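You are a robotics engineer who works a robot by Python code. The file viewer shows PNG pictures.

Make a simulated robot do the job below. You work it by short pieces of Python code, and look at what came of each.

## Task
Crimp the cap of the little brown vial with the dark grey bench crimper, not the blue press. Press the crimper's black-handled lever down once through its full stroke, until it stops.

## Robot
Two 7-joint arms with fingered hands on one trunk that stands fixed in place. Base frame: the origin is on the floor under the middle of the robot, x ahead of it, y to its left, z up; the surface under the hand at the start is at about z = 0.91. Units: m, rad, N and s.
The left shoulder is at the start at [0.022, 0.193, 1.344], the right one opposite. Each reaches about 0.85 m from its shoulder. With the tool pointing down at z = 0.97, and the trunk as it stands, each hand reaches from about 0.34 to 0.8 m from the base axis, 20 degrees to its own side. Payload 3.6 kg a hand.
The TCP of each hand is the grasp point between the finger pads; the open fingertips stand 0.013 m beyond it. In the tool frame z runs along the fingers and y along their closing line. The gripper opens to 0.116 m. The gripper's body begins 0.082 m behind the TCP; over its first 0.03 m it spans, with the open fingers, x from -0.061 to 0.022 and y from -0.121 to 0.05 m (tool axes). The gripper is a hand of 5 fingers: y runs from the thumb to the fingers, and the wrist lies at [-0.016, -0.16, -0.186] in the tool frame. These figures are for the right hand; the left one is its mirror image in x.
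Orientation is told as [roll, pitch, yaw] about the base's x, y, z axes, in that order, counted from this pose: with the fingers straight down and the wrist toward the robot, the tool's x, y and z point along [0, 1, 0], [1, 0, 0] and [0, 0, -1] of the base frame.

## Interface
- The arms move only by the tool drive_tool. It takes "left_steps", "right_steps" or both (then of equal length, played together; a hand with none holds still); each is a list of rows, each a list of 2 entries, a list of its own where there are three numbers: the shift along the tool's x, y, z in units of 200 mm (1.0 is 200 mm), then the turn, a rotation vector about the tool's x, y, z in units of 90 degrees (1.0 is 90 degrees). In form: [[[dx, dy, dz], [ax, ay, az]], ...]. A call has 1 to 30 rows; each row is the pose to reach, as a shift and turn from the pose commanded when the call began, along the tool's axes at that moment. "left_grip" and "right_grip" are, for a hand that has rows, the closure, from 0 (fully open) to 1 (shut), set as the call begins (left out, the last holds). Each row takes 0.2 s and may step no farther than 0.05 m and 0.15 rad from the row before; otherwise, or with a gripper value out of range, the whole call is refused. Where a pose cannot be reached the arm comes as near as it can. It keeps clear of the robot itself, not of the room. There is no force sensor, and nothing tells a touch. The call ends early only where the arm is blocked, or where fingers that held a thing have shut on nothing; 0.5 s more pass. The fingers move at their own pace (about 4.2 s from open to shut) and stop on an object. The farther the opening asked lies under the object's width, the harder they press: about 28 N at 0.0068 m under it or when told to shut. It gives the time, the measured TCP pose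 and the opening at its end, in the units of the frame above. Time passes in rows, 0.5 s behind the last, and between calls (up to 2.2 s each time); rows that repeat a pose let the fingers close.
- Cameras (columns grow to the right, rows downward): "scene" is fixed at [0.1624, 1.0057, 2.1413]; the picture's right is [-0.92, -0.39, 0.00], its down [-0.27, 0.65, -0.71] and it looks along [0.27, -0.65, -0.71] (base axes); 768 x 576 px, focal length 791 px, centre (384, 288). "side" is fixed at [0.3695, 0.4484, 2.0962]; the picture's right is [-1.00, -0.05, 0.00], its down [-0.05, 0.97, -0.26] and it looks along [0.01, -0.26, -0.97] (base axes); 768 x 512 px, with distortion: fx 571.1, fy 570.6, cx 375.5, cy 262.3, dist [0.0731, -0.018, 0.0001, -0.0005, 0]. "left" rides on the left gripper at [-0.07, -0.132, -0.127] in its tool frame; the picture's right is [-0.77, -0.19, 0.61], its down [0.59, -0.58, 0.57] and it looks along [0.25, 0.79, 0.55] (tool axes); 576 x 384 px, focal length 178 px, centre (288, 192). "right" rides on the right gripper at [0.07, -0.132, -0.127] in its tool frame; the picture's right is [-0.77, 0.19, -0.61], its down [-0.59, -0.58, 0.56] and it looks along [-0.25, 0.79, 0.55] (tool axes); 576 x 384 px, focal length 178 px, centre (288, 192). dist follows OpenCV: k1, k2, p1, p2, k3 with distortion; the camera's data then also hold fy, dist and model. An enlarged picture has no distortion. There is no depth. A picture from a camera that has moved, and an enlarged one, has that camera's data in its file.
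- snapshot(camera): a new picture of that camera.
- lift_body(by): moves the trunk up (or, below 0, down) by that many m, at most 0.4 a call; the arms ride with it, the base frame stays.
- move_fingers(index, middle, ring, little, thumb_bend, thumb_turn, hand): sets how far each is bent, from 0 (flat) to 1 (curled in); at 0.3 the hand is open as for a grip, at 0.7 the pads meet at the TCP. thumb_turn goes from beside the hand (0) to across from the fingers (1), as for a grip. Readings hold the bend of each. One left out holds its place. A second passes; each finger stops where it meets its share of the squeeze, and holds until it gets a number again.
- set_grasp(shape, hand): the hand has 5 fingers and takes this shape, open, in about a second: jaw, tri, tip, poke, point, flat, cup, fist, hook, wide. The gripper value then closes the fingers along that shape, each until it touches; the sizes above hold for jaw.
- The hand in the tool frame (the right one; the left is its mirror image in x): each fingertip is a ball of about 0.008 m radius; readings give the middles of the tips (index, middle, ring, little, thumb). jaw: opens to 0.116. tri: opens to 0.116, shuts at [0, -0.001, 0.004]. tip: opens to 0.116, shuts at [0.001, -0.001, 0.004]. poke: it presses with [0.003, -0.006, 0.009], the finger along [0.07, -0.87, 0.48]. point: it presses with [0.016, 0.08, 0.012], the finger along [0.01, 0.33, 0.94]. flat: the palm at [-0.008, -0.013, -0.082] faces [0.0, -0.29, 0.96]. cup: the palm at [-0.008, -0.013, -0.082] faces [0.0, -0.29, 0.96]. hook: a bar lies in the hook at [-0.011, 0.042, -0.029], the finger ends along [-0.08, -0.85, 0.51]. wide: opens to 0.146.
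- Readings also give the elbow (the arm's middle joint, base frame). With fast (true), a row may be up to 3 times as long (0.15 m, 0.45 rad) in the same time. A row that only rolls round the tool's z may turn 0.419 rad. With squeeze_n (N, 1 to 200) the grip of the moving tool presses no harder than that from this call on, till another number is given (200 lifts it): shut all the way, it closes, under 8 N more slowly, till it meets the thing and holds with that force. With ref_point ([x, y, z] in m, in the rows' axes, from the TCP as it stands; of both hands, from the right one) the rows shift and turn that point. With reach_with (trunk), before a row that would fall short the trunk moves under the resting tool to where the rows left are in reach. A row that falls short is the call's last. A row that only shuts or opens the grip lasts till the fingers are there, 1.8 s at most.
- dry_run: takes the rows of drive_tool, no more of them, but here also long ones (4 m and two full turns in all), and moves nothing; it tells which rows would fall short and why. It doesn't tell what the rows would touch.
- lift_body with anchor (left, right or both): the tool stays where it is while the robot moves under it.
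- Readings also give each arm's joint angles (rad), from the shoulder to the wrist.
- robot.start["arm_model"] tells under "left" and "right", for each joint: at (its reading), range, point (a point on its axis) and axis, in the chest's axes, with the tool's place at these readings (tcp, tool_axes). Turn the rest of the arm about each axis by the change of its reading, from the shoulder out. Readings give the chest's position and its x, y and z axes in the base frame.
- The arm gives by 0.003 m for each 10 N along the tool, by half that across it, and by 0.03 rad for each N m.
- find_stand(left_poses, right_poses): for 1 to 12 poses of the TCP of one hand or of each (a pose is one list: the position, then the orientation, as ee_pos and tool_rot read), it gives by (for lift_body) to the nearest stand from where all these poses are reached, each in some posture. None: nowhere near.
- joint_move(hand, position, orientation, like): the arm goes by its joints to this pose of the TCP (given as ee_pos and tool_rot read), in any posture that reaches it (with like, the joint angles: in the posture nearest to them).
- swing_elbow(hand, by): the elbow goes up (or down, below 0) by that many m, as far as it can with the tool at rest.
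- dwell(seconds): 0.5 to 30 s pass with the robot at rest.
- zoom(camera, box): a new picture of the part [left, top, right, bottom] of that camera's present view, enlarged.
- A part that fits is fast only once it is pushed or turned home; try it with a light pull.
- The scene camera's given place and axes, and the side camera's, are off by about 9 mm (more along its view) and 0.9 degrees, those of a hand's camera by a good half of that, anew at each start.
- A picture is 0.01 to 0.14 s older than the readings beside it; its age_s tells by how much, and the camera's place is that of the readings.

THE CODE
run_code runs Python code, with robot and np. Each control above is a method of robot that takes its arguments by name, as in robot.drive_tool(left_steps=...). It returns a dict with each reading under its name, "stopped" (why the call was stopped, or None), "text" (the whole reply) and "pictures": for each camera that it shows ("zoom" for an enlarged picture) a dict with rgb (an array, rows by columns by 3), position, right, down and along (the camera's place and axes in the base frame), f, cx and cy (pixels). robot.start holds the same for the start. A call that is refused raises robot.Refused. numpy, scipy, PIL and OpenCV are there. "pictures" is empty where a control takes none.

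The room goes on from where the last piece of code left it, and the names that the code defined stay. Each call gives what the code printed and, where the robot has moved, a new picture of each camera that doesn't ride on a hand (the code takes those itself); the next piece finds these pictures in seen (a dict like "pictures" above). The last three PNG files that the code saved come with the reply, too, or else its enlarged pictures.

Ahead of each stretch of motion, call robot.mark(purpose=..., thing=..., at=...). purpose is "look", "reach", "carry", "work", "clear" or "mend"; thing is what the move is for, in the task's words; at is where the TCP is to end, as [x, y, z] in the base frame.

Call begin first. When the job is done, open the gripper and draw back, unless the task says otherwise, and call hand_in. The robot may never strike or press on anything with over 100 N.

Request:
begin()

```text
The code runs in /workdir/runs/start0.
clock: 0.0
left_ee_pos: [0.3046, 0.395, 1.441]
left_tool_rot: [0.0, 0.001, 0.0]
left_width: 0.1161
left_shape: jaw
left_bend: [0.3, 0.3, 0.3, 0.3, 0.3, 0.98]
left_fingertips: [[-0.0088, 0.0658, 0.0051], [0.0101, 0.0662, 0.0051], [0.0283, 0.0663, 0.0], [0.0445, 0.065, -0.0201], [-0.0002, -0.0667, 0.0039]]
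left_joint angles: [-0.171, 1.604, 1.306, 1.984, 1.742, -1.805, 0.442]
left_elbow: [0.0207, 0.5051, 1.3813]
right_ee_pos: [0.5197, 0.0169, 1.4274]
right_tool_rot: [0.001, 0.001, 0.001]
right_width: 0.1158
right_shape: jaw
right_bend: [0.3, 0.3, 0.3, 0.3, 0.3, 0.98]
right_fingertips: [[0.0087, 0.0655, 0.0055], [-0.0104, 0.0658, 0.0052], [-0.0281, 0.0655, -0.0004], [-0.0447, 0.0661, -0.0198], [0.0005, -0.0667, 0.0037]]
right_joint angles: [1.908, 0.766, -0.991, 1.705, -1.929, 1.744, -1.869]
right_elbow: [0.3172, -0.2647, 1.5058]
trunk travel left (down, up): [-0.537, 0.226]
chest position: [0.0062, -0.0002, 1.3447]
chest axes: [[0.9998, 0.0004, -0.0194], [-0.0004, 1.0, -0.0003], [0.0194, 0.0003, 0.9998]]
at 0 s; pictures: scene, side
```

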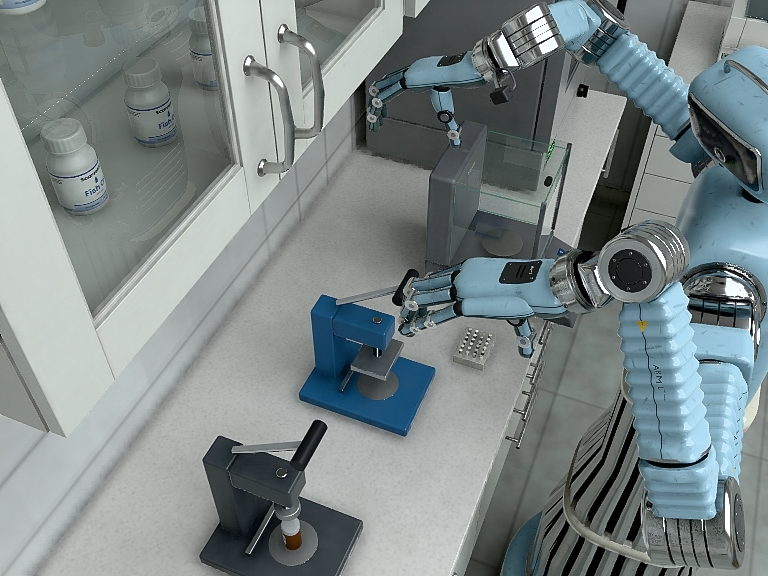

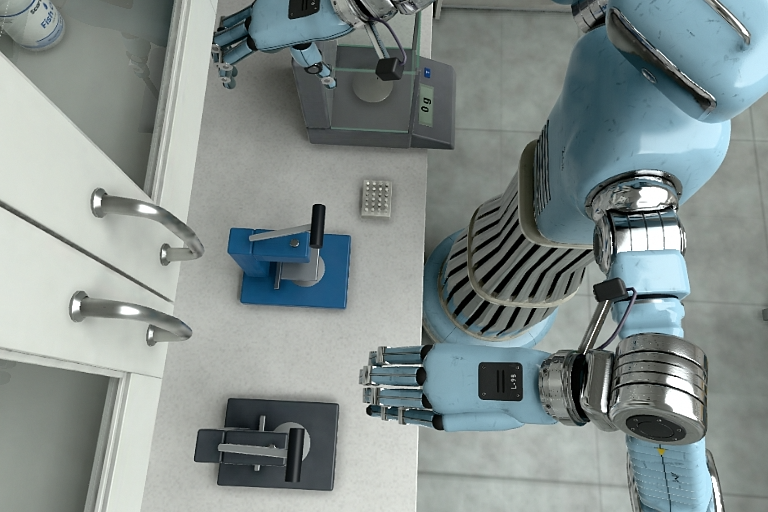

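```python
from PIL import Image
print(robot.start.keys())
for k,p in robot.start['pictures'].items():
    print(k,{a:b for a,b in p.items() if a!='rgb'})
z1=robot.zoom(camera='scene',box=[180,400,400,576])
z2=robot.zoom(camera='side',box=[180,385,360,505])
for z,n in((z1,'z1'),(z2,'z2')):
    p=z['pictures']['zoom']; print({a:b for a,b in p.items() if a!='rgb'},p['rgb'].shape)
    Image.fromarray(p['rgb']).save(n+'.png')
l=robot.snapshot(camera='left')
p=l['pictures']['left'];print({a:b for a,b in p.items() if a!='rgb'})
Image.fromarray(p['rgb']).save('l.png')
print(robot.start['arm_model'])
```

```text
dict_keys(['stopped', 'text', 'clock', 'left_ee_pos', 'left_tool_rot', 'left_width', 'left_shape', 'left_bend', 'left_fingertips', 'left_joint angles', 'left_elbow', 'right_ee_pos', 'right_tool_rot', 'right_width', 'right_shape', 'right_bend', 'right_fingertips', 'right_joint angles', 'right_elbow', 'trunk travel left (down, up)', 'chest position', 'chest axes', 'pictures', 'arm_model'])
scene {'position': array([0.1624, 1.0057, 2.1413]), 'right': array([-0.9226, -0.3856,  0.    ]), 'down': array([-0.2728,  0.6527, -0.7068]), 'along': array([ 0.2726, -0.6521, -0.7075]), 'f': 791.3, 'cx': 384.0, 'cy': 288.0, 'age_s': 0.103}
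right {'position': array([0.3886, 0.0853, 1.5532]), 'right': array([ 0.1887, -0.7689,  0.6108]), 'down': array([-0.576 , -0.5904, -0.5654]), 'along': array([ 0.7954, -0.2452, -0.5543]), 'f': 177.9, 'cx': 288.0, 'cy': 192.0, 'age_s': 0.027}
left {'position': array([0.1725, 0.3249, 1.5672]), 'right': array([-0.1863, -0.7699, -0.6103]), 'down': array([-0.5783,  0.5881, -0.5654]), 'along': array([ 0.7943,  0.2476, -0.5549]), 'f': 177.9, 'cx': 288.0, 'cy': 192.0, 'age_s': 0.042}
side {'position': array([0.3695, 0.4484, 2.0962]), 'right': array([-0.9988, -0.0483,  0.    ]), 'down': array([-0.0467,  0.9657, -0.2553]), 'along': array([ 0.0123, -0.255 , -0.9669]), 'f': 571.1, 'cx': 375.5, 'cy': 262.3, 'fy': 570.6, 'dist': array([ 0.0731, -0.018 ,  0.0001, -0.0005,  0.    ]), 'model': 'radial', 'age_s': 0.082}
{'position': array([0.1624, 1.0057, 2.1413]), 'right': array([-0.9226, -0.3856,  0.    ]), 'down': array([-0.2728,  0.6527, -0.7068]), 'along': array([ 0.2726, -0.6521, -0.7075]), 'f': 2589.6, 'cx': 691.6, 'cy': -366.5, 'age_s': 0.103} (576, 768, 3)
{'position': array([0.3695, 0.4484, 2.0962]), 'right': array([-0.9988, -0.0483,  0.    ]), 'down': array([-0.0467,  0.9657, -0.2553]), 'along': array([ 0.0123, -0.255 , -0.9669]), 'f': 2464.6, 'cx': 833.9, 'cy': -523.6, 'age_s': 0.082} (512, 768, 3)
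{'position': array([0.1725, 0.3249, 1.5672]), 'right': array([-0.1863, -0.7699, -0.6103]), 'down': array([-0.5783,  0.5881, -0.5654]), 'along': array([ 0.7943,  0.2476, -0.5549]), 'f': 177.9, 'cx': 288.0, 'cy': 192.0, 'age_s': 0.042}
{'left': {'at': [-0.17157, 1.60466, 1.30481, 1.98426, 1.74166, -1.80484, 0.44087], 'range': [[-1.15192, 2.96706], [-0.40143, 2.56563], [-2.56563, 2.56563], [0.03491, 2.51327], [-2.86234, 2.86234], [-2.00713, 2.00713], [-3.00197, 3.00197]], 'point': [[0.0197, 0.1242, 0.0002], [0.0163, 0.1921, 0.0005], [0.0121, 0.2855, 0.004], [0.0145, 0.5031, 0.0387], [0.0551, 0.4913, 0.1257], [0.1335, 0.4099, 0.2856], [0.1751, 0.41, 0.2496]], 'axis': [[0.0001, -0.9552, -0.2958], [0.9854, 0.0505, -0.1629], [0.0449, -0.9983, -0.0378], [0.9074, 0.0566, -0.4164], [-0.4006, 0.4154, -0.8166], [-0.2792, -0.9043, -0.323], [-0.756, -0.0004, 0.6546]], 'slides': [False, False, False, False, False, False, False], 'tcp': [0.2972, 0.3938, 0.1024], 'tool_axes': [[-0.0002, 1.0, 0.0004], [0.9998, 0.0002, 0.0194], [0.0194, 0.0004, -0.9998]]}, 'right': {'at': [1.90834, 0.76603, -0.99152, 1.70554, -1.92789, 1.74428, -1.86942], 'range': [[-1.15192, 2.96706], [-0.40143, 2.56563], [-2.56563, 2.56563], [0.03491, 2.51327], [-2.86234, 2.86234], [-2.00713, 2.00713], [-3.00197, 3.00197]], 'point': [[0.0197, -0.125, 0.0001], [0.0387, -0.1851, 0.0256], [0.1176, -0.2171, 0.0645], [0.3067, -0.2655, 0.1667], [0.3372, -0.1851, 0.2109], [0.3486, -0.0007, 0.276], [0.3902, -0.0007, 0.24]], 'axis': [[-0.0001, -0.9554, 0.2952], [0.3314, -0.2786, -0.9014], [0.8428, -0.342, 0.4155], [-0.5095, -0.2582, 0.8208], [0.0586, 0.9413, 0.3325], [-0.6262, 0.2941, -0.7221], [0.7557, 0.001, -0.655]], 'slides': [False, False, False, False, False, False, False], 'tcp': [0.5122, 0.0157, 0.0928], 'tool_axes': [[-0.0008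, 1.0, 0.0006], [0.9998, 0.0008, 0.0189], [0.0189, 0.0006, -0.9998]]}}
at 0 s; pictures: z1.png, z2.png, l.png
```

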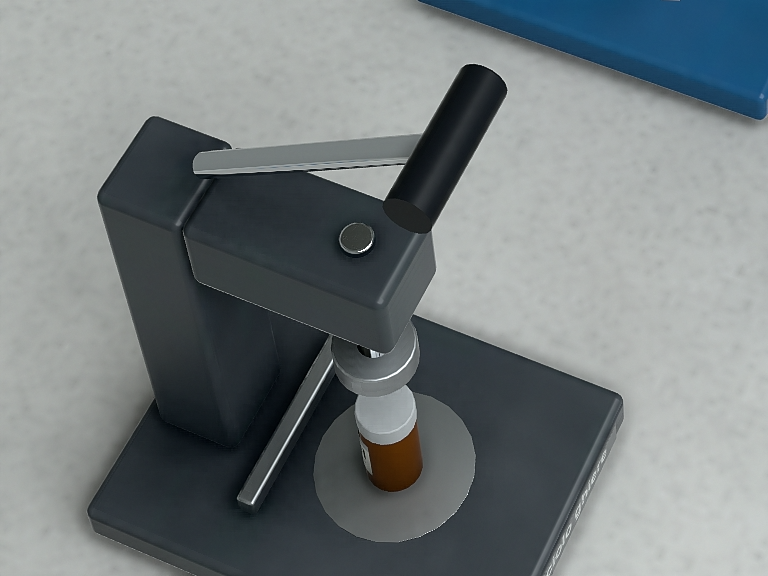

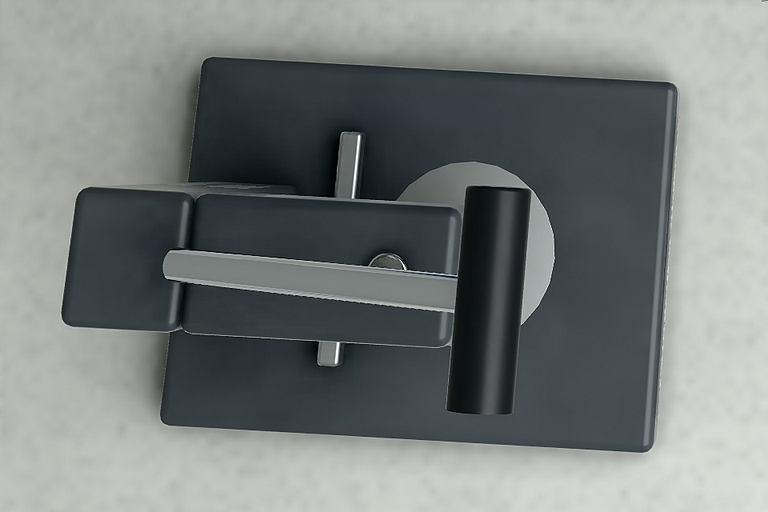

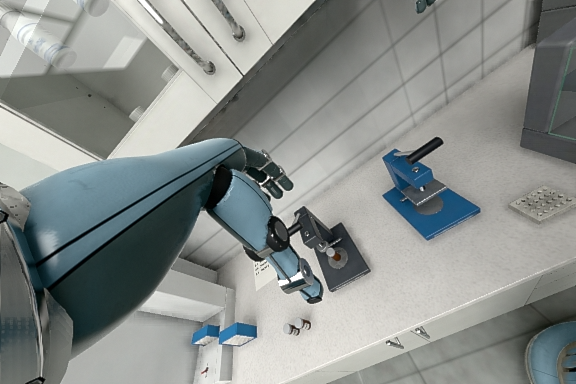

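```python
P1=z1['pictures']['zoom'];P2=z2['pictures']['zoom']
def ray(p,u,v):
    d=p['right']*(u-p['cx'])/p['f']+p['down']*(v-p['cy'])/p.get('fy',p['f'])+p['along']
    return p['position'],d/np.linalg.norm(d)
def tri(*rs):
    A=np.zeros((3,3));b=np.zeros(3)
    for o,d in rs:
        M=np.eye(3)-np.outer(d,d);A+=M;b+=M@o
    x=np.linalg.solve(A,b)
    return x,[np.linalg.norm(np.cross(x-o,d)) for o,d in rs]
def proj(p,x):
    d=np.array(x)-p['position'];z=d@p['along']
    return np.array([p['cx']+p['f']*(d@p['right'])/z,p['cy']+p.get('fy',p['f'])*(d@p['down'])/z])
def atz(p,u,v,z):
    o,d=ray(p,u,v);return o+d*(z-o[2])/d[2]
np.set_printoptions(precision=4,suppress=True)
pts={'handle near end':((408,216),(480,410)),'handle far end':((484,81),(498,190)),'ram top':((356,237),(387,268)),
'pivot end':((196,163),(166,264)),'base FR top':((622,397),(677,84)),'base BL':((89,513),(162,424)),'col BL':((99,197),(62,324)),'col BR':((152,117),(79,188)),'head FL':((381,308),(449,345)),'bar L':((247,499),(328,363))}
for k,(a,b) in pts.items():
    print(k,*tri(ray(P1,*a),ray(P2,*b)))
z3=robot.zoom(camera='scene',box=[200,405,340,510]);P3=z3['pictures']['zoom']
z4=robot.zoom(camera='left',box=[270,195,390,305]);P4=z4['pictures']['zoom']
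z5=robot.zoom(camera='scene',box=[290,250,450,440]);P5=z5['pictures']['zoom']
r=robot.snapshot(camera='right');Image.fromarray(r['pictures']['right']['rgb']).save('r.png')
Image.fromarray(P3['rgb']).save('z3.png');Image.fromarray(P4['rgb']).save('z4.png')
```

```text
handle near end [0.4767 0.5399 1.2696] [np.float64(0.00010963966001314781), np.float64(0.00010963966001323895)]
handle far end [0.4762 0.4731 1.2721] [np.float64(0.00010730869881139303), np.float64(0.00010730869881144156)]
ram top [0.5274 0.505  1.1711] [np.float64(0.0005429709757331427), np.float64(0.0005429709757328977)]
pivot end [0.603  0.5066 1.1855] [np.float64(0.0006850638508323826), np.float64(0.0006850638508324429)]
base FR top [0.4393 0.4332 0.974 ] [np.float64(0.00037951543915010574), np.float64(0.00037951543915014726)]
base BL [0.6506 0.585  0.9708] [np.float64(0.0006713158468026779), np.float64(0.0006713158468026961)]
col BL [0.6413 0.5295 1.1691] [np.float64(0.0001186351722850528), np.float64(0.00011863517228537396)]
col BR [0.6424 0.4831 1.1664] [np.float64(0.0006378901100166388), np.float64(0.0006378901100166415)]
head FL [0.503  0.53   1.1683] [np.float64(0.00016253515399863375), np.float64(0.00016253515399876554)]
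bar L [0.5792 0.5555 0.9856] [np.float64(0.0006569360671923987), np.float64(0.0006569360671922403)]
at 0 s; pictures: r.png, z3.png, z4.png
```

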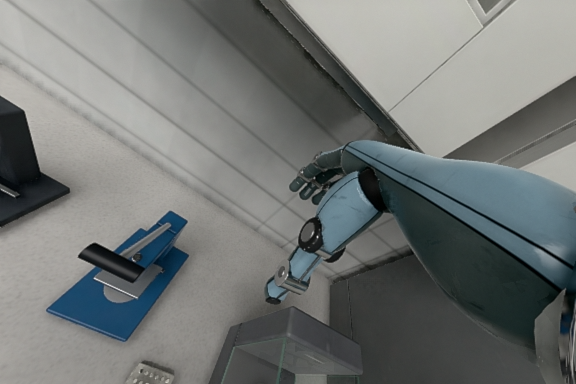

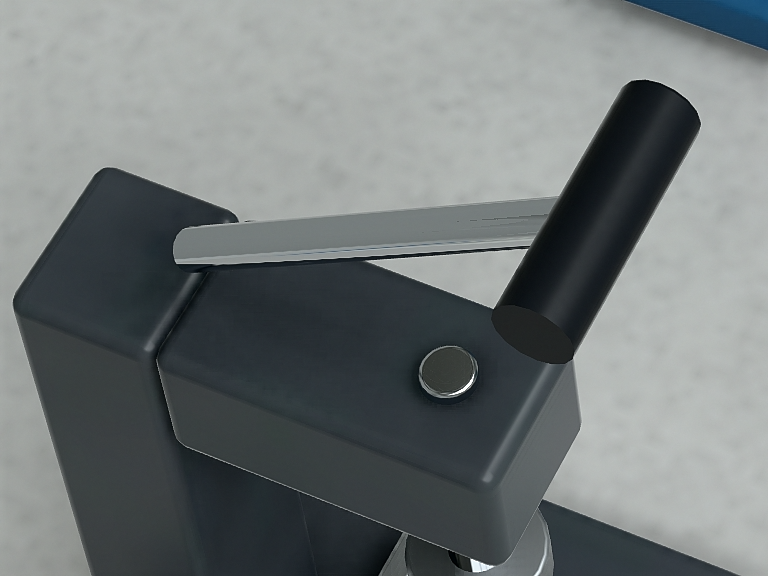

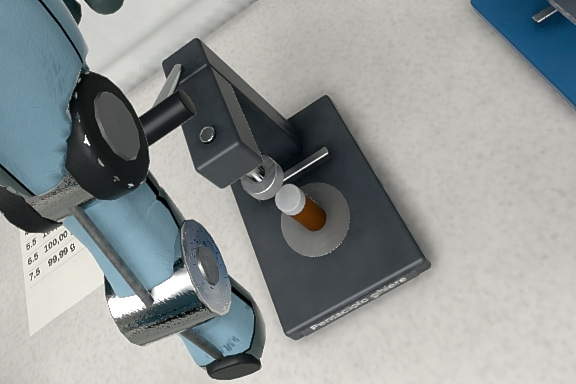

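```python
Z={}
def zm(name,cam,box):
    p=robot.zoom(camera=cam,box=box)['pictures']['zoom'];p['cam']=cam;Z[name]=p
    Image.fromarray(p['rgb']).save(name+'.png');return p
for n,p,c in (('P1',P1,'scene'),('P2',P2,'side'),('P3',P3,'scene'),('P4',P4,'left')):
    p['cam']=c;Z[n]=p
zm('sb','scene',[285,260,525,440])
zm('db','side',[205,170,415,310])
zm('lb','left',[365,125,500,250]);
```

```text
at 0 s; pictures: sb.png, db.png, lb.png
```

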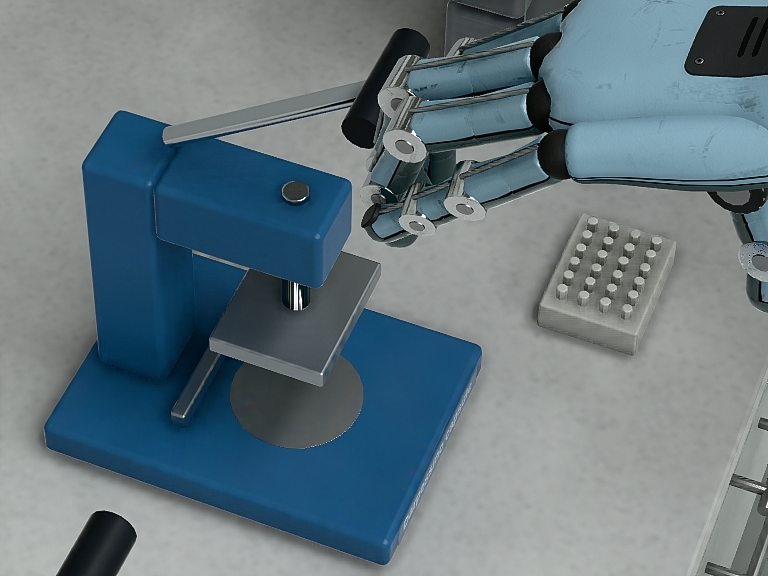

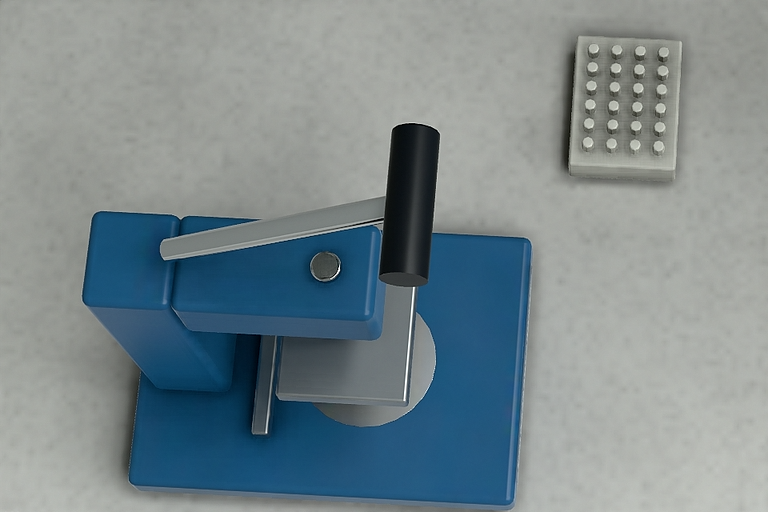

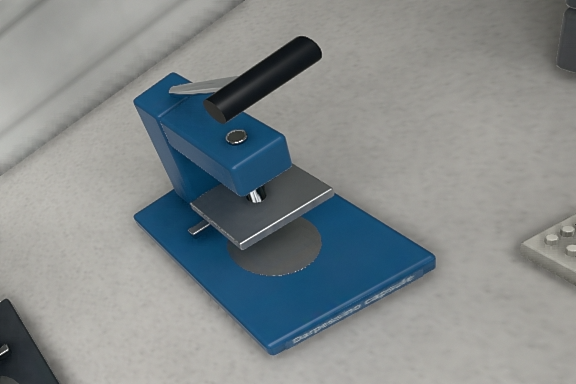

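```python
zm('sh','scene',[385,245,555,372])
zm('dh','side',[345,330,495,440])
zm('rb','right',[20,195,230,350]);
```

```text
at 0 s; pictures: sh.png, dh.png, rb.png
```

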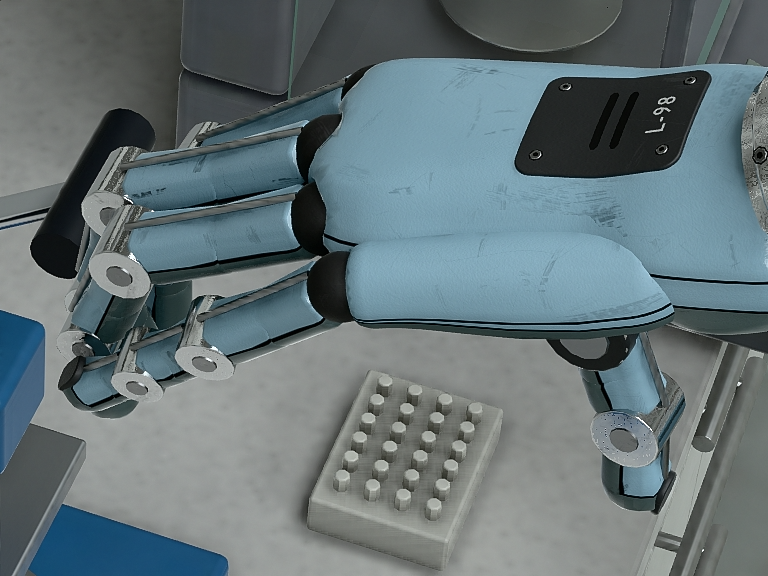

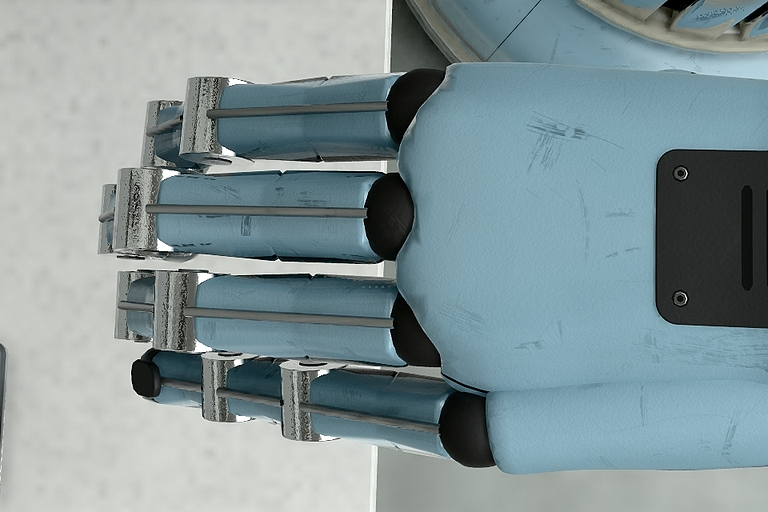

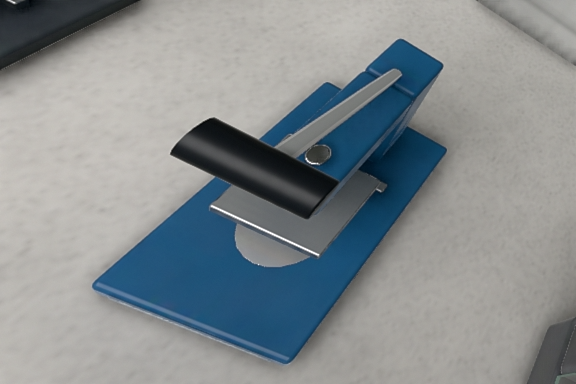

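```python
from scipy.optimize import least_squares
from scipy.spatial.transform import Rotation as Rot
obs={
'bram':{'sb':(295,190),'db':(325,265),'lb':(236,136),'rb':(318,153)},
'bFR':{'sb':(480,346),'db':(529,239),'lb':(433,256),'rb':(289,360)},
'bFL':{'sb':(388,546),'db':(511,501),'lb':(271,346),'rb':(94,286)},
'bBL':{'sb':(46,429),'db':(131,484),'lb':(135,215),'rb':(328,83)},
'bpFL':{'sb':(322,377),'db':(406,401),'lb':(241,245),'rb':(210,206)},
'bcBL':{'sb':(85,164),'db':(85,301),'lb':(135,101),'rb':(399,39)},
'bcBR':{'sb':(120,111),'db':(95,213),'lb':(174,72),'rb':(442,65)},
'p1':{'db':(594,49),'sb':(593,221)},'p2':{'db':(664,52),'sb':(657,240)},'p3':{'db':(588,143),'sb':(562,289),'lb':(551,239)},'p4':{'db':(659,147),'sb':(627,309)},
'gram':{'P1':(356,237),'P2':(387,271),'P4':(208,134)},
'gFR':{'P1':(622,397),'P2':(675,85),'P4':(429,263)},
'gFL':{'P2':(651,449),'P4':(290,334)},
'gBL':{'P1':(89,513),'P2':(162,423)},
'gBR':{'P2':(205,59),'P4':(328,96)},
'gcBL':{'P1':(100,197),'P2':(64,323),'P4':(163,66)},
'gcBR':{'P1':(152,118),'P2':(80,190),'P4':(196,39)},
'ghFL':{'P1':(381,306),'P2':(448,343),'P4':(197,168)},
'gdisc':{'P1':(395,467),'P2':(468,249),'P4':(315,220)},
's1':{'sh':(566,87),'dh':(681,173)},'s2':{'sh':(535,155),'dh':(680,298)},
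'hL':{'P1':(408,216),'P2':(480,410)},
'hR':{'P1':(484,81),'P2':(498,189),'P4':(186,104)},
'lend':{'P1':(195,163),'P2':(165,264),'P4':(178,66)},
}
R0=np.array([[0,1,0],[1,0,0],[0,0,-1.]]).T
def toolR(rpy): return Rot.from_euler('xyz',rpy).as_matrix()@R0
s=robot.start
tipsL=np.array(s['left_ee_pos'])+np.array(s['left_fingertips'])@toolR(s['left_tool_rot']).T
for n in ('sh','dh','P4'):
    print(n,[proj(Z[n],t).round() for t in tipsL])
cams=['scene','side','left','right'];names=list(obs)
def corr(p,c):
    q=dict(p);R=Rot.from_rotvec(c[3:]).as_matrix()
    q['position']=p['position']+c[:3]
    for k in('right','down','along'):q[k]=R@p[k]
    return q
X0=np.array([tri(*[ray(Z[n],*uv) for n,uv in obs[k].items()])[0] for k in names])
known=[(tipsL[3],'dh',(157,378),8),(tipsL[3],'sh',(88,385),8),(tipsL[4],'sh',(633,487),8),(tipsL[4],'P4',(232,340),10)]
def res(v):
    C=dict(zip(cams,v[:24].reshape(4,6)));X=v[24:].reshape(-1,3);r=[]
    Q={n:corr(p,C[p['cam']]) for n,p in Z.items()}
    for k,x in zip(names,X):
        for n,uv in obs[k].items(): r+=list((proj(Q[n],x)-uv)/2)
    for x,n,uv,sg in known: r+=list((proj(Q[n],x)-uv)/sg)
    for c in cams:
        k=1 if c in('scene','side') else .6
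        r+=list(C[c][:3]/(.007*k))+list(C[c][3:]/(np.radians(.6)*k))
    D=dict(zip(names,X))
    zs=np.array([D[k][2] for k in('bFR','bFL','bBL','gFR','gFL','gBL','gBR')]);r+=list((zs-zs.mean())/.002)
    return np.array(r)
sol=least_squares(res,np.r_[np.zeros(24),X0.ravel()],loss='soft_l1',x_scale=.01)
print(sol.cost);C=dict(zip(cams,sol.x[:24].reshape(4,6)))
for c in cams:print(c,C[c][:3],np.degrees(C[c][3:]))
cov=np.linalg.inv(sol.jac.T@sol.jac);sd=np.sqrt(np.diag(cov))[24:].reshape(-1,3)
for k,x,x0,e in zip(names,sol.x[24:].reshape(-1,3),X0,sd):print(k,x,x0,e)
```

```text
sh [array([170., 335.]), array([144., 383.]), array([119., 418.]), array([102., 411.]), array([642., 501.])]
dh [array([185., 127.]), array([179., 206.]), array([175., 282.]), array([177., 351.]), array([729., 189.])]
P4 [array([132., -21.]), array([95.,  6.]), array([54., 25.]), array([-12.,  24.]), array([200., 327.])]
15.482096662166546
scene [-0.0016 -0.0037 -0.0025] [ 0.2545  0.0799 -0.0969]
side [-0.0039  0.0028  0.0053] [-0.7813 -0.0968  0.2201]
left [0.0042 0.0054 0.0001] [ 0.2866  0.0874 -0.0713]
right [-0.0016  0.     -0.0019] [0.0255 0.0635 0.1175]
bram [0.5283 0.15   1.1242] [0.5293 0.1507 1.1258] [0.0028 0.0031 0.0047]
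bFR [0.4413 0.072  0.9416] [0.4414 0.0752 0.9488] [0.003  0.0041 0.0064]
bFL [0.4406 0.2266 0.9405] [0.442  0.2271 0.9423] [0.0028 0.0032 0.0061]
bBL [0.6565 0.2273 0.9403] [0.6586 0.2271 0.9405] [0.004  0.0035 0.0063]
bpFL [0.4943 0.1937 1.0293] [0.4955 0.1944 1.0308] [0.0028 0.0031 0.0054]
bcBL [0.6447 0.1724 1.1186] [0.6461 0.1727 1.119 ] [0.0035 0.0031 0.0051]
bcBR [0.6455 0.1267 1.1175] [0.6462 0.1274 1.1194] [0.0036 0.0034 0.0052]
p1 [ 0.4095 -0.0487  0.9443] [ 0.4062 -0.0095  0.9966] [0.0034 0.0059 0.0084]
p2 [ 0.3676 -0.049   0.9441] [ 0.3662 -0.01    0.9959] [0.0032 0.0059 0.0083]
p3 [0.4098 0.0107 0.9425] [0.4062 0.0241 0.9647] [0.0032 0.0051 0.0079]
p4 [0.3678 0.0114 0.9437] [0.3668 0.0458 0.9925] [0.0031 0.0052 0.008 ]
gram [0.5287 0.498  1.1526] [0.532  0.4988 1.1494] [0.0025 0.0021 0.0042]
gFR [0.441  0.4203 0.9399] [0.4425 0.4206 0.9357] [0.0028 0.0027 0.0061]
gFL [0.4411 0.5763 0.9403] [0.4502 0.5874 0.9001] [0.003  0.003  0.0063]
gBL [0.657  0.5769 0.9407] [0.6509 0.5847 0.97  ] [0.004  0.0031 0.0062]
gBR [0.6574 0.4203 0.9401] [0.6656 0.4238 0.9189] [0.004  0.003  0.0063]
gcBL [0.6451 0.5221 1.1484] [0.6488 0.523  1.1437] [0.0032 0.0024 0.0045]
gcBR [0.6463 0.4757 1.1466] [0.6492 0.4768 1.1451] [0.0032 0.0024 0.0046]
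ghFL [0.5046 0.5218 1.1487] [0.5086 0.5221 1.1454] [0.0024 0.0021 0.0041]
gdisc [0.5295 0.4975 0.9402] [0.5312 0.4995 0.9397] [0.0032 0.0029 0.0065]
s1 [0.2696 0.3974 1.5683] [0.2736 0.403  1.5767] [0.0014 0.0018 0.0027]
s2 [0.2698 0.4214 1.568 ] [0.2738 0.4264 1.5759] [0.0014 0.0017 0.0027]
hL [0.4767 0.5338 1.254 ] [0.4767 0.5399 1.2696] [0.002  0.0019 0.0036]
hR [0.4768 0.4652 1.2545] [0.4801 0.4657 1.2512] [0.002  0.0017 0.0033]
lend [0.6068 0.499  1.166 ] [0.6106 0.4994 1.1635] [0.0029 0.0022 0.0042]
at 0 s; pictures: none, as the robot has not moved
```

```python
import cv2
def cc(p,cam): return corr(p,C[cam])
S=cc(s['pictures']['scene'],'scene');D=cc(s['pictures']['side'],'side')
def und(p,u,v):
    K=np.array([[p['f'],0,p['cx']],[0,p['fy'],p['cy']],[0,0,1]])
    return cv2.undistortPoints(np.array([[[u,v]]],float),K,p['dist'],P=K)[0,0]
for k,a,b in (('near handle low mount',(264,167),(152,335)),('near handle top mount',(249,66),(77,306)),('far top',(283,34),(98,203)),('handle low outer',(288,168),(186,333)),('door bottom',(283,181),(173,303))):
    print(k,*tri(ray(S,*a),ray(D,*und(D,*b))))
zm('sv','scene',[240,475,350,565])
zm('lv','left',[305,225,365,275])
zm('sp','scene',[215,415,335,490]);
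```

```text
near handle low mount [0.5628 0.3877 1.603 ] [np.float64(0.0002499397125583037), np.float64(0.0002499397125582411)]
near handle top mount [0.5648 0.3869 1.7277] [np.float64(9.092310615679196e-05), np.float64(9.092310615686929e-05)]
far top [0.5641 0.3148 1.728 ] [np.float64(6.753875581255697e-05), np.float64(6.753875581208497e-05)]
handle low outer [0.5327 0.3855 1.6086] [np.float64(0.00018138642018905097), np.float64(0.00018138642018886183)]
door bottom [0.5651 0.3498 1.5562] [np.float64(0.0016561858601520413), np.float64(0.0016561858601519455)]
at 0 s; pictures: sv.png, lv.png, sp.png
```

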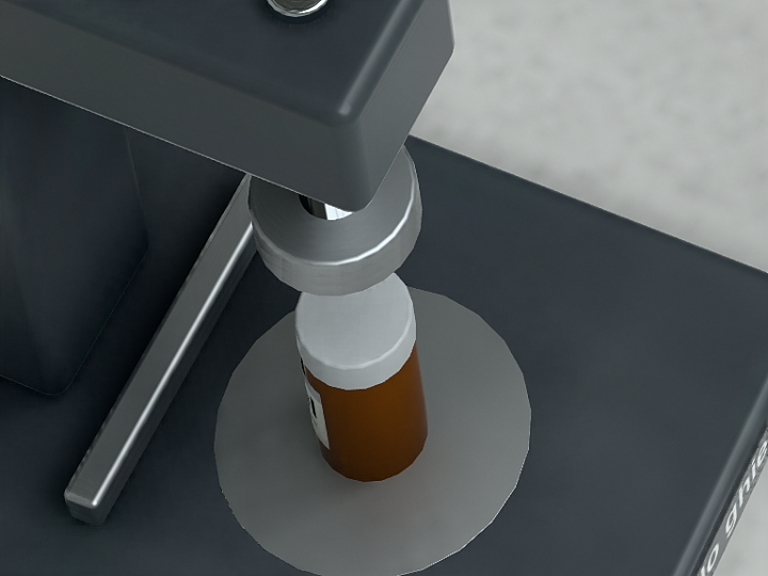

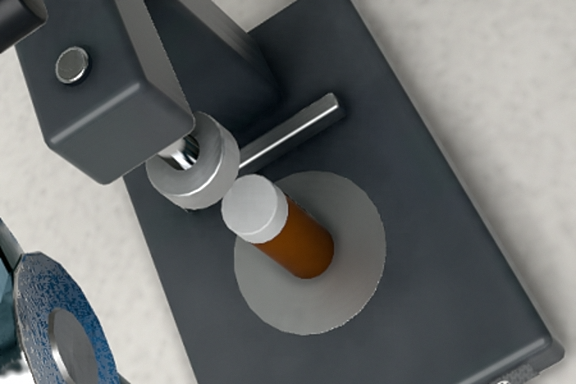

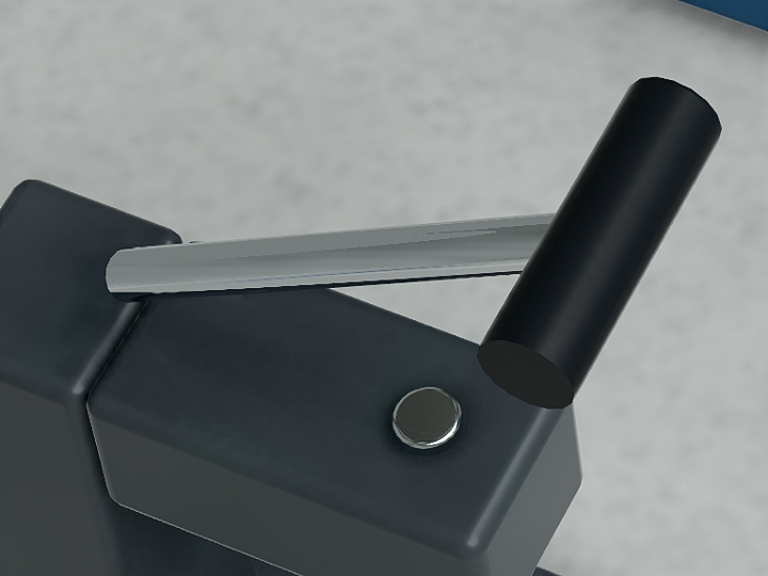

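```python
def Q(n): return cc(Z[n],Z[n]['cam'])
def aty(p,u,v,y):
    o,d=ray(p,u,v);return o+d*(y-o[1])/d[1]
print('cap top',tri(ray(Q('sv'),355,317),ray(Q('lv'),250,204)))
print('vial bottom',atz(Q('sv'),373,432,.9405),'disc',atz(Q('sv'),373,432,.9405))
print('die top',tri(ray(Q('sv'),333,192),ray(Q('lv'),185,156)))
print('die rim', aty(Q('sv'),305,261,.498+.02),aty(Q('sv'),310,294,.498+.02))
print('head bottom',aty(Q('sv'),355,211,.523))
for uv,y in (((122,250),.494),((556,213),.494),((108,290),.505),((524,270),.505),((125,301),.505),((527,374),.5338),((479,352),.5338),((574,398),.5338)):
    print(uv,aty(Q('sp'),*uv,y))
palm=np.array([0.008,-0.013,-0.082]);pn=np.array([0,-.29,.96]);pn/=np.linalg.norm(pn)
piv=np.array([.605,.499,1.162]);H0=np.array([.4768,.499,1.254]);L=np.linalg.norm(H0-piv);a0=np.arctan2(H0[2]-piv[2],piv[0]-H0[0]);rh=.012
print(L,np.degrees(a0))
def Hd(a): return piv+L*np.array([-np.cos(a),0,np.sin(a)])
def pose(a,tilt,gap=0):
    rpy=[0,-(np.arctan2(.29,.96)+tilt),0];R=toolR(rpy);n=R@pn
    return Hd(a)-n*(rh+gap)-R@palm,R,rpy
def rows(p0,R_0,poses):
    return [[list(R_0.T@(p-p0)/.2),list(Rot.from_matrix(R_0.T@R).as_rotvec()/(np.pi/2))] for p,R in poses]
p0=np.array(s['left_ee_pos']);Rs=toolR(s['left_tool_rot'])
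for tilt in (10,20,30):
    ps=[pose(a0,np.radians(tilt),.04)]+[pose(np.radians(a),np.radians(tilt)) for a in (35,20,10,0,-10,-20)]
    print(tilt,[p[0] for p in ps],ps[0][1]@pn)
    print(robot.dry_run(left_steps=rows(p0,Rs,[p[:2] for p in ps]))['text'])
```

```text
cap top (array([0.5286, 0.4993, 1.0041]), [np.float64(0.0004780102246669817), np.float64(0.0004780102246670082)])
vial bottom [0.53   0.4978 0.9405] disc [0.53   0.4978 0.9405]
die top (array([0.5281, 0.4995, 1.0635]), [np.float64(0.00022064244690692383), np.float64(0.00022064244690704542)])
die rim [0.5259 0.518  1.0641] [0.5262 0.518  1.0484]
head bottom [0.506 0.523 1.109]
(122, 250) [0.6068 0.494  1.1668]
(556, 213) [0.4908 0.494  1.2481]
(108, 290) [0.6038 0.505  1.168 ]
(524, 270) [0.4933 0.505  1.241 ]
(125, 301) [0.5998 0.505  1.166 ]
(527, 374) [0.4768 0.5338 1.2539]
(479, 352) [0.4875 0.5338 1.2555]
(574, 398) [0.4665 0.5338 1.2514]
0.1577949302100673 35.664307421173255
10 [array([0.5164, 0.491 , 1.2379]), array([0.5222, 0.491 , 1.197 ]), array([0.5032, 0.491 , 1.1605]), array([0.4961, 0.491 , 1.1339]), array([0.4937, 0.491 , 1.1065]), array([0.4961, 0.491 , 1.0791]), array([0.5032, 0.491 , 1.0525])] [ 0.1736  0.     -0.9848]
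every row is in reach
left fingertips at the last pose, as now bent (base frame): [[0.565, 0.481, 1.078], [0.565, 0.5, 1.078], [0.563, 0.518, 1.082], [0.554, 0.534, 1.1], [0.446, 0.49, 1.018]]
20 [array([0.5186, 0.491 , 1.245 ]), array([0.5312, 0.491 , 1.2059]), array([0.5122, 0.491 , 1.1694]), array([0.505 , 0.491 , 1.1428]), array([0.5026, 0.491 , 1.1154]), array([0.505, 0.491, 1.088]), array([0.5122, 0.491 , 1.0614])] [ 0.342   0.     -0.9397]
every row is in reach
left fingertips at the last pose, as now bent (base frame): [[0.569, 0.481, 1.097], [0.569, 0.5, 1.097], [0.566, 0.518, 1.101], [0.554, 0.534, 1.117], [0.462, 0.49, 1.018]]
30 [array([0.5195, 0.491 , 1.2524]), array([0.5384, 0.491 , 1.2163]), array([0.5194, 0.491 , 1.1797]), array([0.5123, 0.491 , 1.1531]), array([0.5099, 0.491 , 1.1257]), array([0.5123, 0.491 , 1.0983]), array([0.5194, 0.491 , 1.0718])] [ 0.5    0.    -0.866]
every row is in reach
left fingertips at the last pose, as now bent (base frame): [[0.569, 0.481, 1.116], [0.569, 0.5, 1.116], [0.565, 0.518, 1.12], [0.551, 0.534, 1.133], [0.477, 0.49, 1.02]]
at 0 s; pictures: scene, side
```

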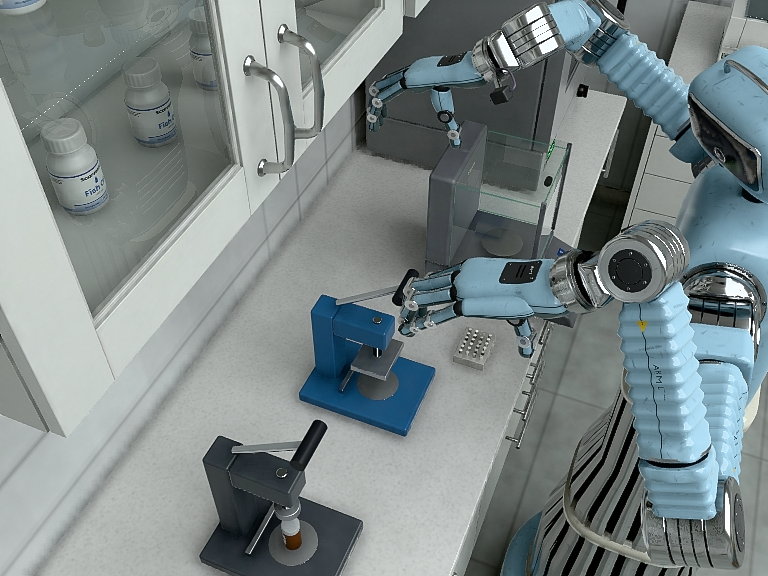

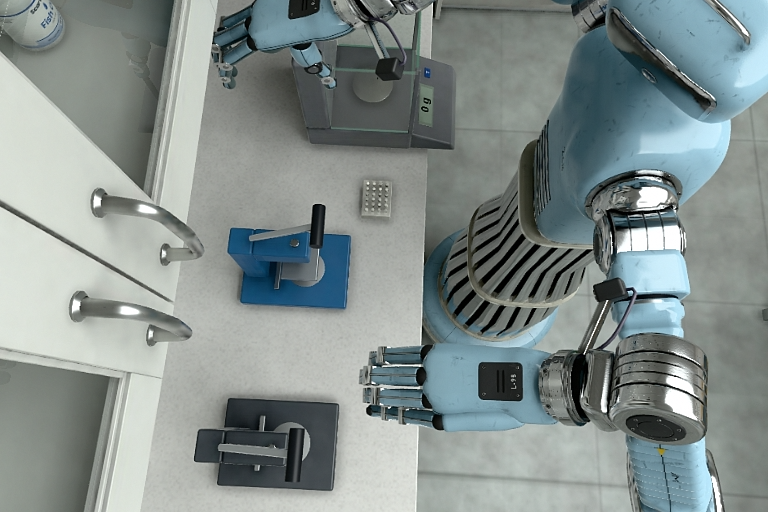

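```python
tilt=np.radians(12)
pa=pose(a0,tilt,.025)
robot.mark(purpose='reach',thing="the crimper's black-handled lever",at=[float(v) for v in pa[0]])
r=robot.set_grasp(shape='flat',hand='left');print(r['text'])
print((np.array(r['left_fingertips'])-palm)@pn)
zm('f1','scene',[320,200,620,400]);zm('f2','side',[280,270,620,470])
Image.fromarray(robot.snapshot(camera='left')['pictures']['left']['rgb']).save('l.png')
```

```text
clock: 0.9
left_ee_pos: [0.3049, 0.3948, 1.441]
left_tool_rot: [0.0, 0.001, 0.0]
left_width: 0.1079
left_shape: flat
left_bend: [0.0, 0.01, 0.02, 0.03, 0.71, 0.06]
left_fingertips: [[-0.0133, 0.1146, -0.0356], [0.0118, 0.1257, -0.0278], [0.0359, 0.1156, -0.0308], [0.0593, 0.0836, -0.0422], [-0.0501, 0.0468, -0.0584]]
left_joint angles: [-0.171, 1.604, 1.306, 1.984, 1.742, -1.805, 0.442]
left_elbow: [0.0207, 0.5051, 1.3813]
right_ee_pos: [0.5198, 0.0166, 1.4273]
right_tool_rot: [0.001, 0.001, -0.001]
right_width: 0.1158
right_shape: jaw
right_bend: [0.3, 0.3, 0.3, 0.3, 0.3, 0.98]
right_fingertips: [[0.0087, 0.0655, 0.0055], [-0.0104, 0.0658, 0.0052], [-0.0281, 0.0655, -0.0004], [-0.0447, 0.0661, -0.0198], [0.0005, -0.0667, 0.0037]]
right_joint angles: [1.908, 0.766, -0.991, 1.705, -1.929, 1.744, -1.869]
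right_elbow: [0.3172, -0.2647, 1.5058]
trunk travel left (down, up): [-0.537, 0.226]
chest position: [0.0063, -0.0002, 1.3447]
chest axes: [[0.9998, -0.0001, -0.0194], [0.0001, 1.0, -0.0003], [0.0194, 0.0003, 0.9998]]
[0.0075 0.0118 0.0118 0.0102 0.0053]
at 1 s; pictures: scene, side, f1.png, f2.png, l.png
```

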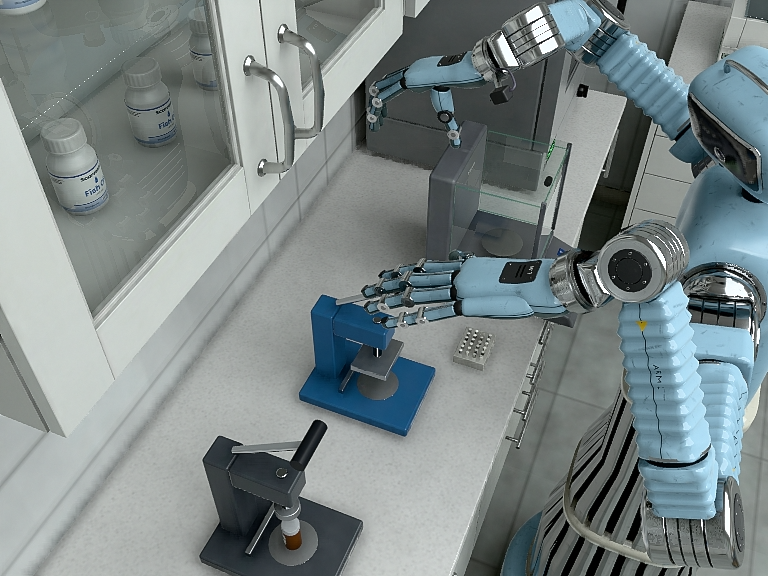

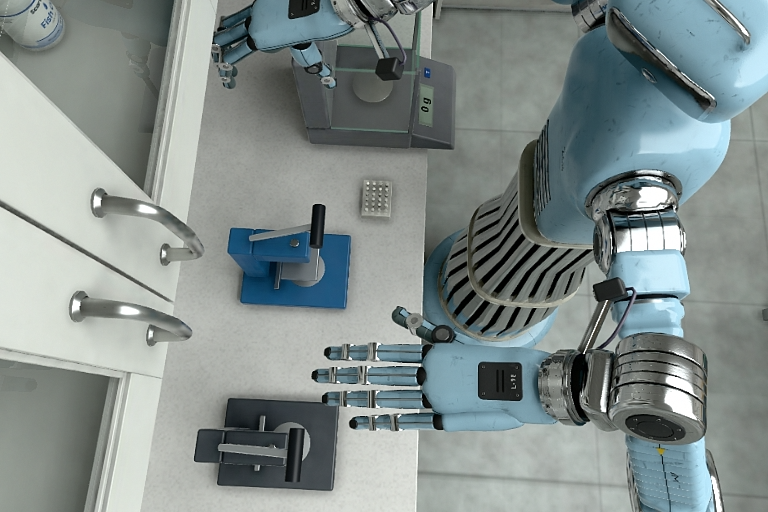

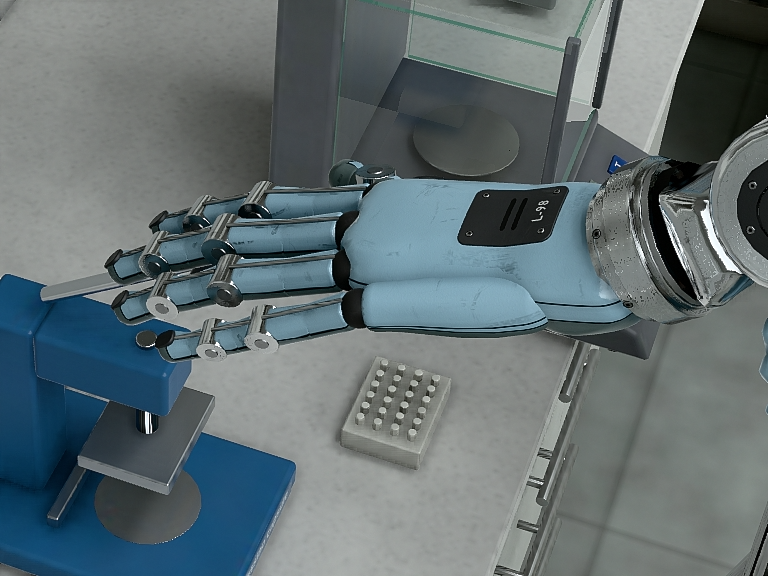

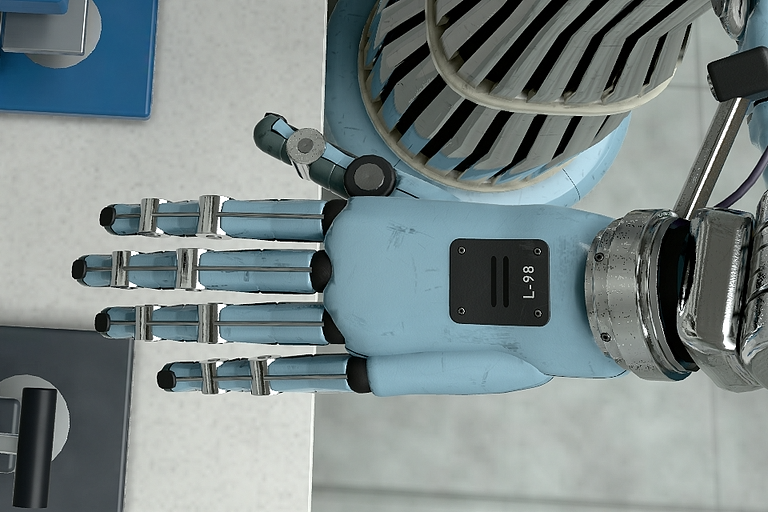

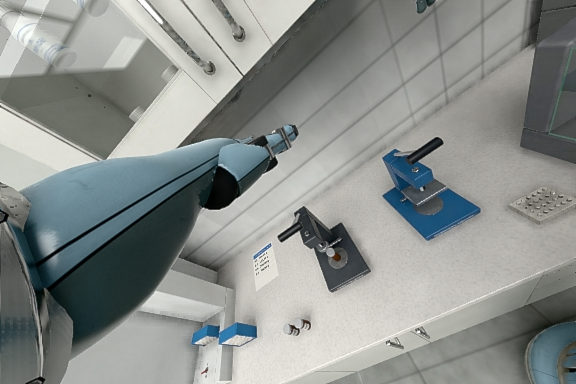

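```python
pt=np.array([0,pn[2],-pn[1]])  # along the palm toward the fingers
def pose(a,tilt,gap=0):
    rpy=[0,-(np.arctan2(.29,.96)+tilt),0];R=toolR(rpy);n=R@pn
    c=palm+np.array([.014,0,0])+pt*(.003+rh*((a0-a)-tilt))
    return Hd(a)-n*(rh+gap)-R@c,R
pA,RA=pose(a0,0,.025)
cmd=[np.array([.3047,.395,1.441]),toolR([0,0,0])]
def go(poses):
    global cmd
    r=robot.drive_tool(left_steps=rows(cmd[0],cmd[1],poses));cmd=list(poses[-1])
    p=np.array(r['left_ee_pos']);R=toolR(r['left_tool_rot'])
    print('stopped',r['stopped'],'t',r['clock'],'tcp',p,'err',p-cmd[0],'rot err',Rot.from_matrix(R@cmd[1].T).as_rotvec(),'palm err',p+R@palm-cmd[0]-cmd[1]@palm)
    print(r['left_bend'],r['left_elbow'],r['chest position'],r['left_joint angles'])
    return r
N=11;rv=Rot.from_matrix(RA@cmd[1].T).as_rotvec();ps=[]
b0=cmd[0];b1=np.array([pA[0]-.03,pA[1]-.01,pA[2]+.10])
for i in range(1,N+1):
    t=i/N;u=.5*t+.5*(3*t*t-2*t**3)
    ps.append(((1-u)**2*b0+2*u*(1-u)*b1+u*u*pA,Rot.from_rotvec(rv*u).as_matrix()@cmd[1]))
print(pA,np.linalg.norm(np.diff([b0]+[p for p,_ in ps],axis=0),axis=1))
tipz=np.array([p+R@np.array([.012,.136,-.04]) for p,R in ps]);print(tipz)
assert not ((tipz[:,0]>.51)&(tipz[:,2]>1.5)).any()
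robot.mark(purpose='reach',thing="the crimper's black-handled lever",at=[float(v) for v in pA])
r=go(ps);print(r['left_fingertips'])
zm('a1','scene',[180,340,480,565]);zm('a2','left',[130,90,430,330])
Image.fromarray(robot.snapshot(camera='left')['pictures']['left']['rgb']).save('l.png')
```

```text
[0.51   0.477  1.2163] [0.0254 0.033  0.0374 0.0391 0.0383 0.0358 0.0319 0.0274 0.0225 0.0174
 0.0122]
[[0.4596 0.415  1.4691]
 [0.4835 0.4252 1.4532]
 [0.51   0.4366 1.4345]
 [0.5365 0.448  1.4139]
 [0.5612 0.4586 1.3926]
 [0.5825 0.468  1.3714]
 [0.5996 0.4755 1.3511]
 [0.6123 0.4812 1.3326]
 [0.6209 0.4852 1.3165]
 [0.626  0.4877 1.3034]
 [0.6286 0.489  1.2939]]
stopped None t 3.6 tcp [0.5117 0.476  1.2163] err [ 0.0017 -0.001   0.    ] rot err [-0.001   0.0024  0.0017] palm err [ 0.0019 -0.001   0.0001]
[0.0, 0.0, 0.0, 0.01, 0.75, 0.0] [0.0264, 0.4986, 1.2659] [0.0064, -0.0001, 1.3447] [-0.14, 1.297, 0.403, 1.838, 1.21, -0.749, 0.168]
[[-0.0134, 0.1138, -0.0356], [0.0121, 0.1275, -0.031], [0.0363, 0.1156, -0.0342], [0.0614, 0.0854, -0.0455], [-0.0407, 0.051, -0.0621]]
at 4 s; pictures: scene, side, a1.png, a2.png, l.png
```

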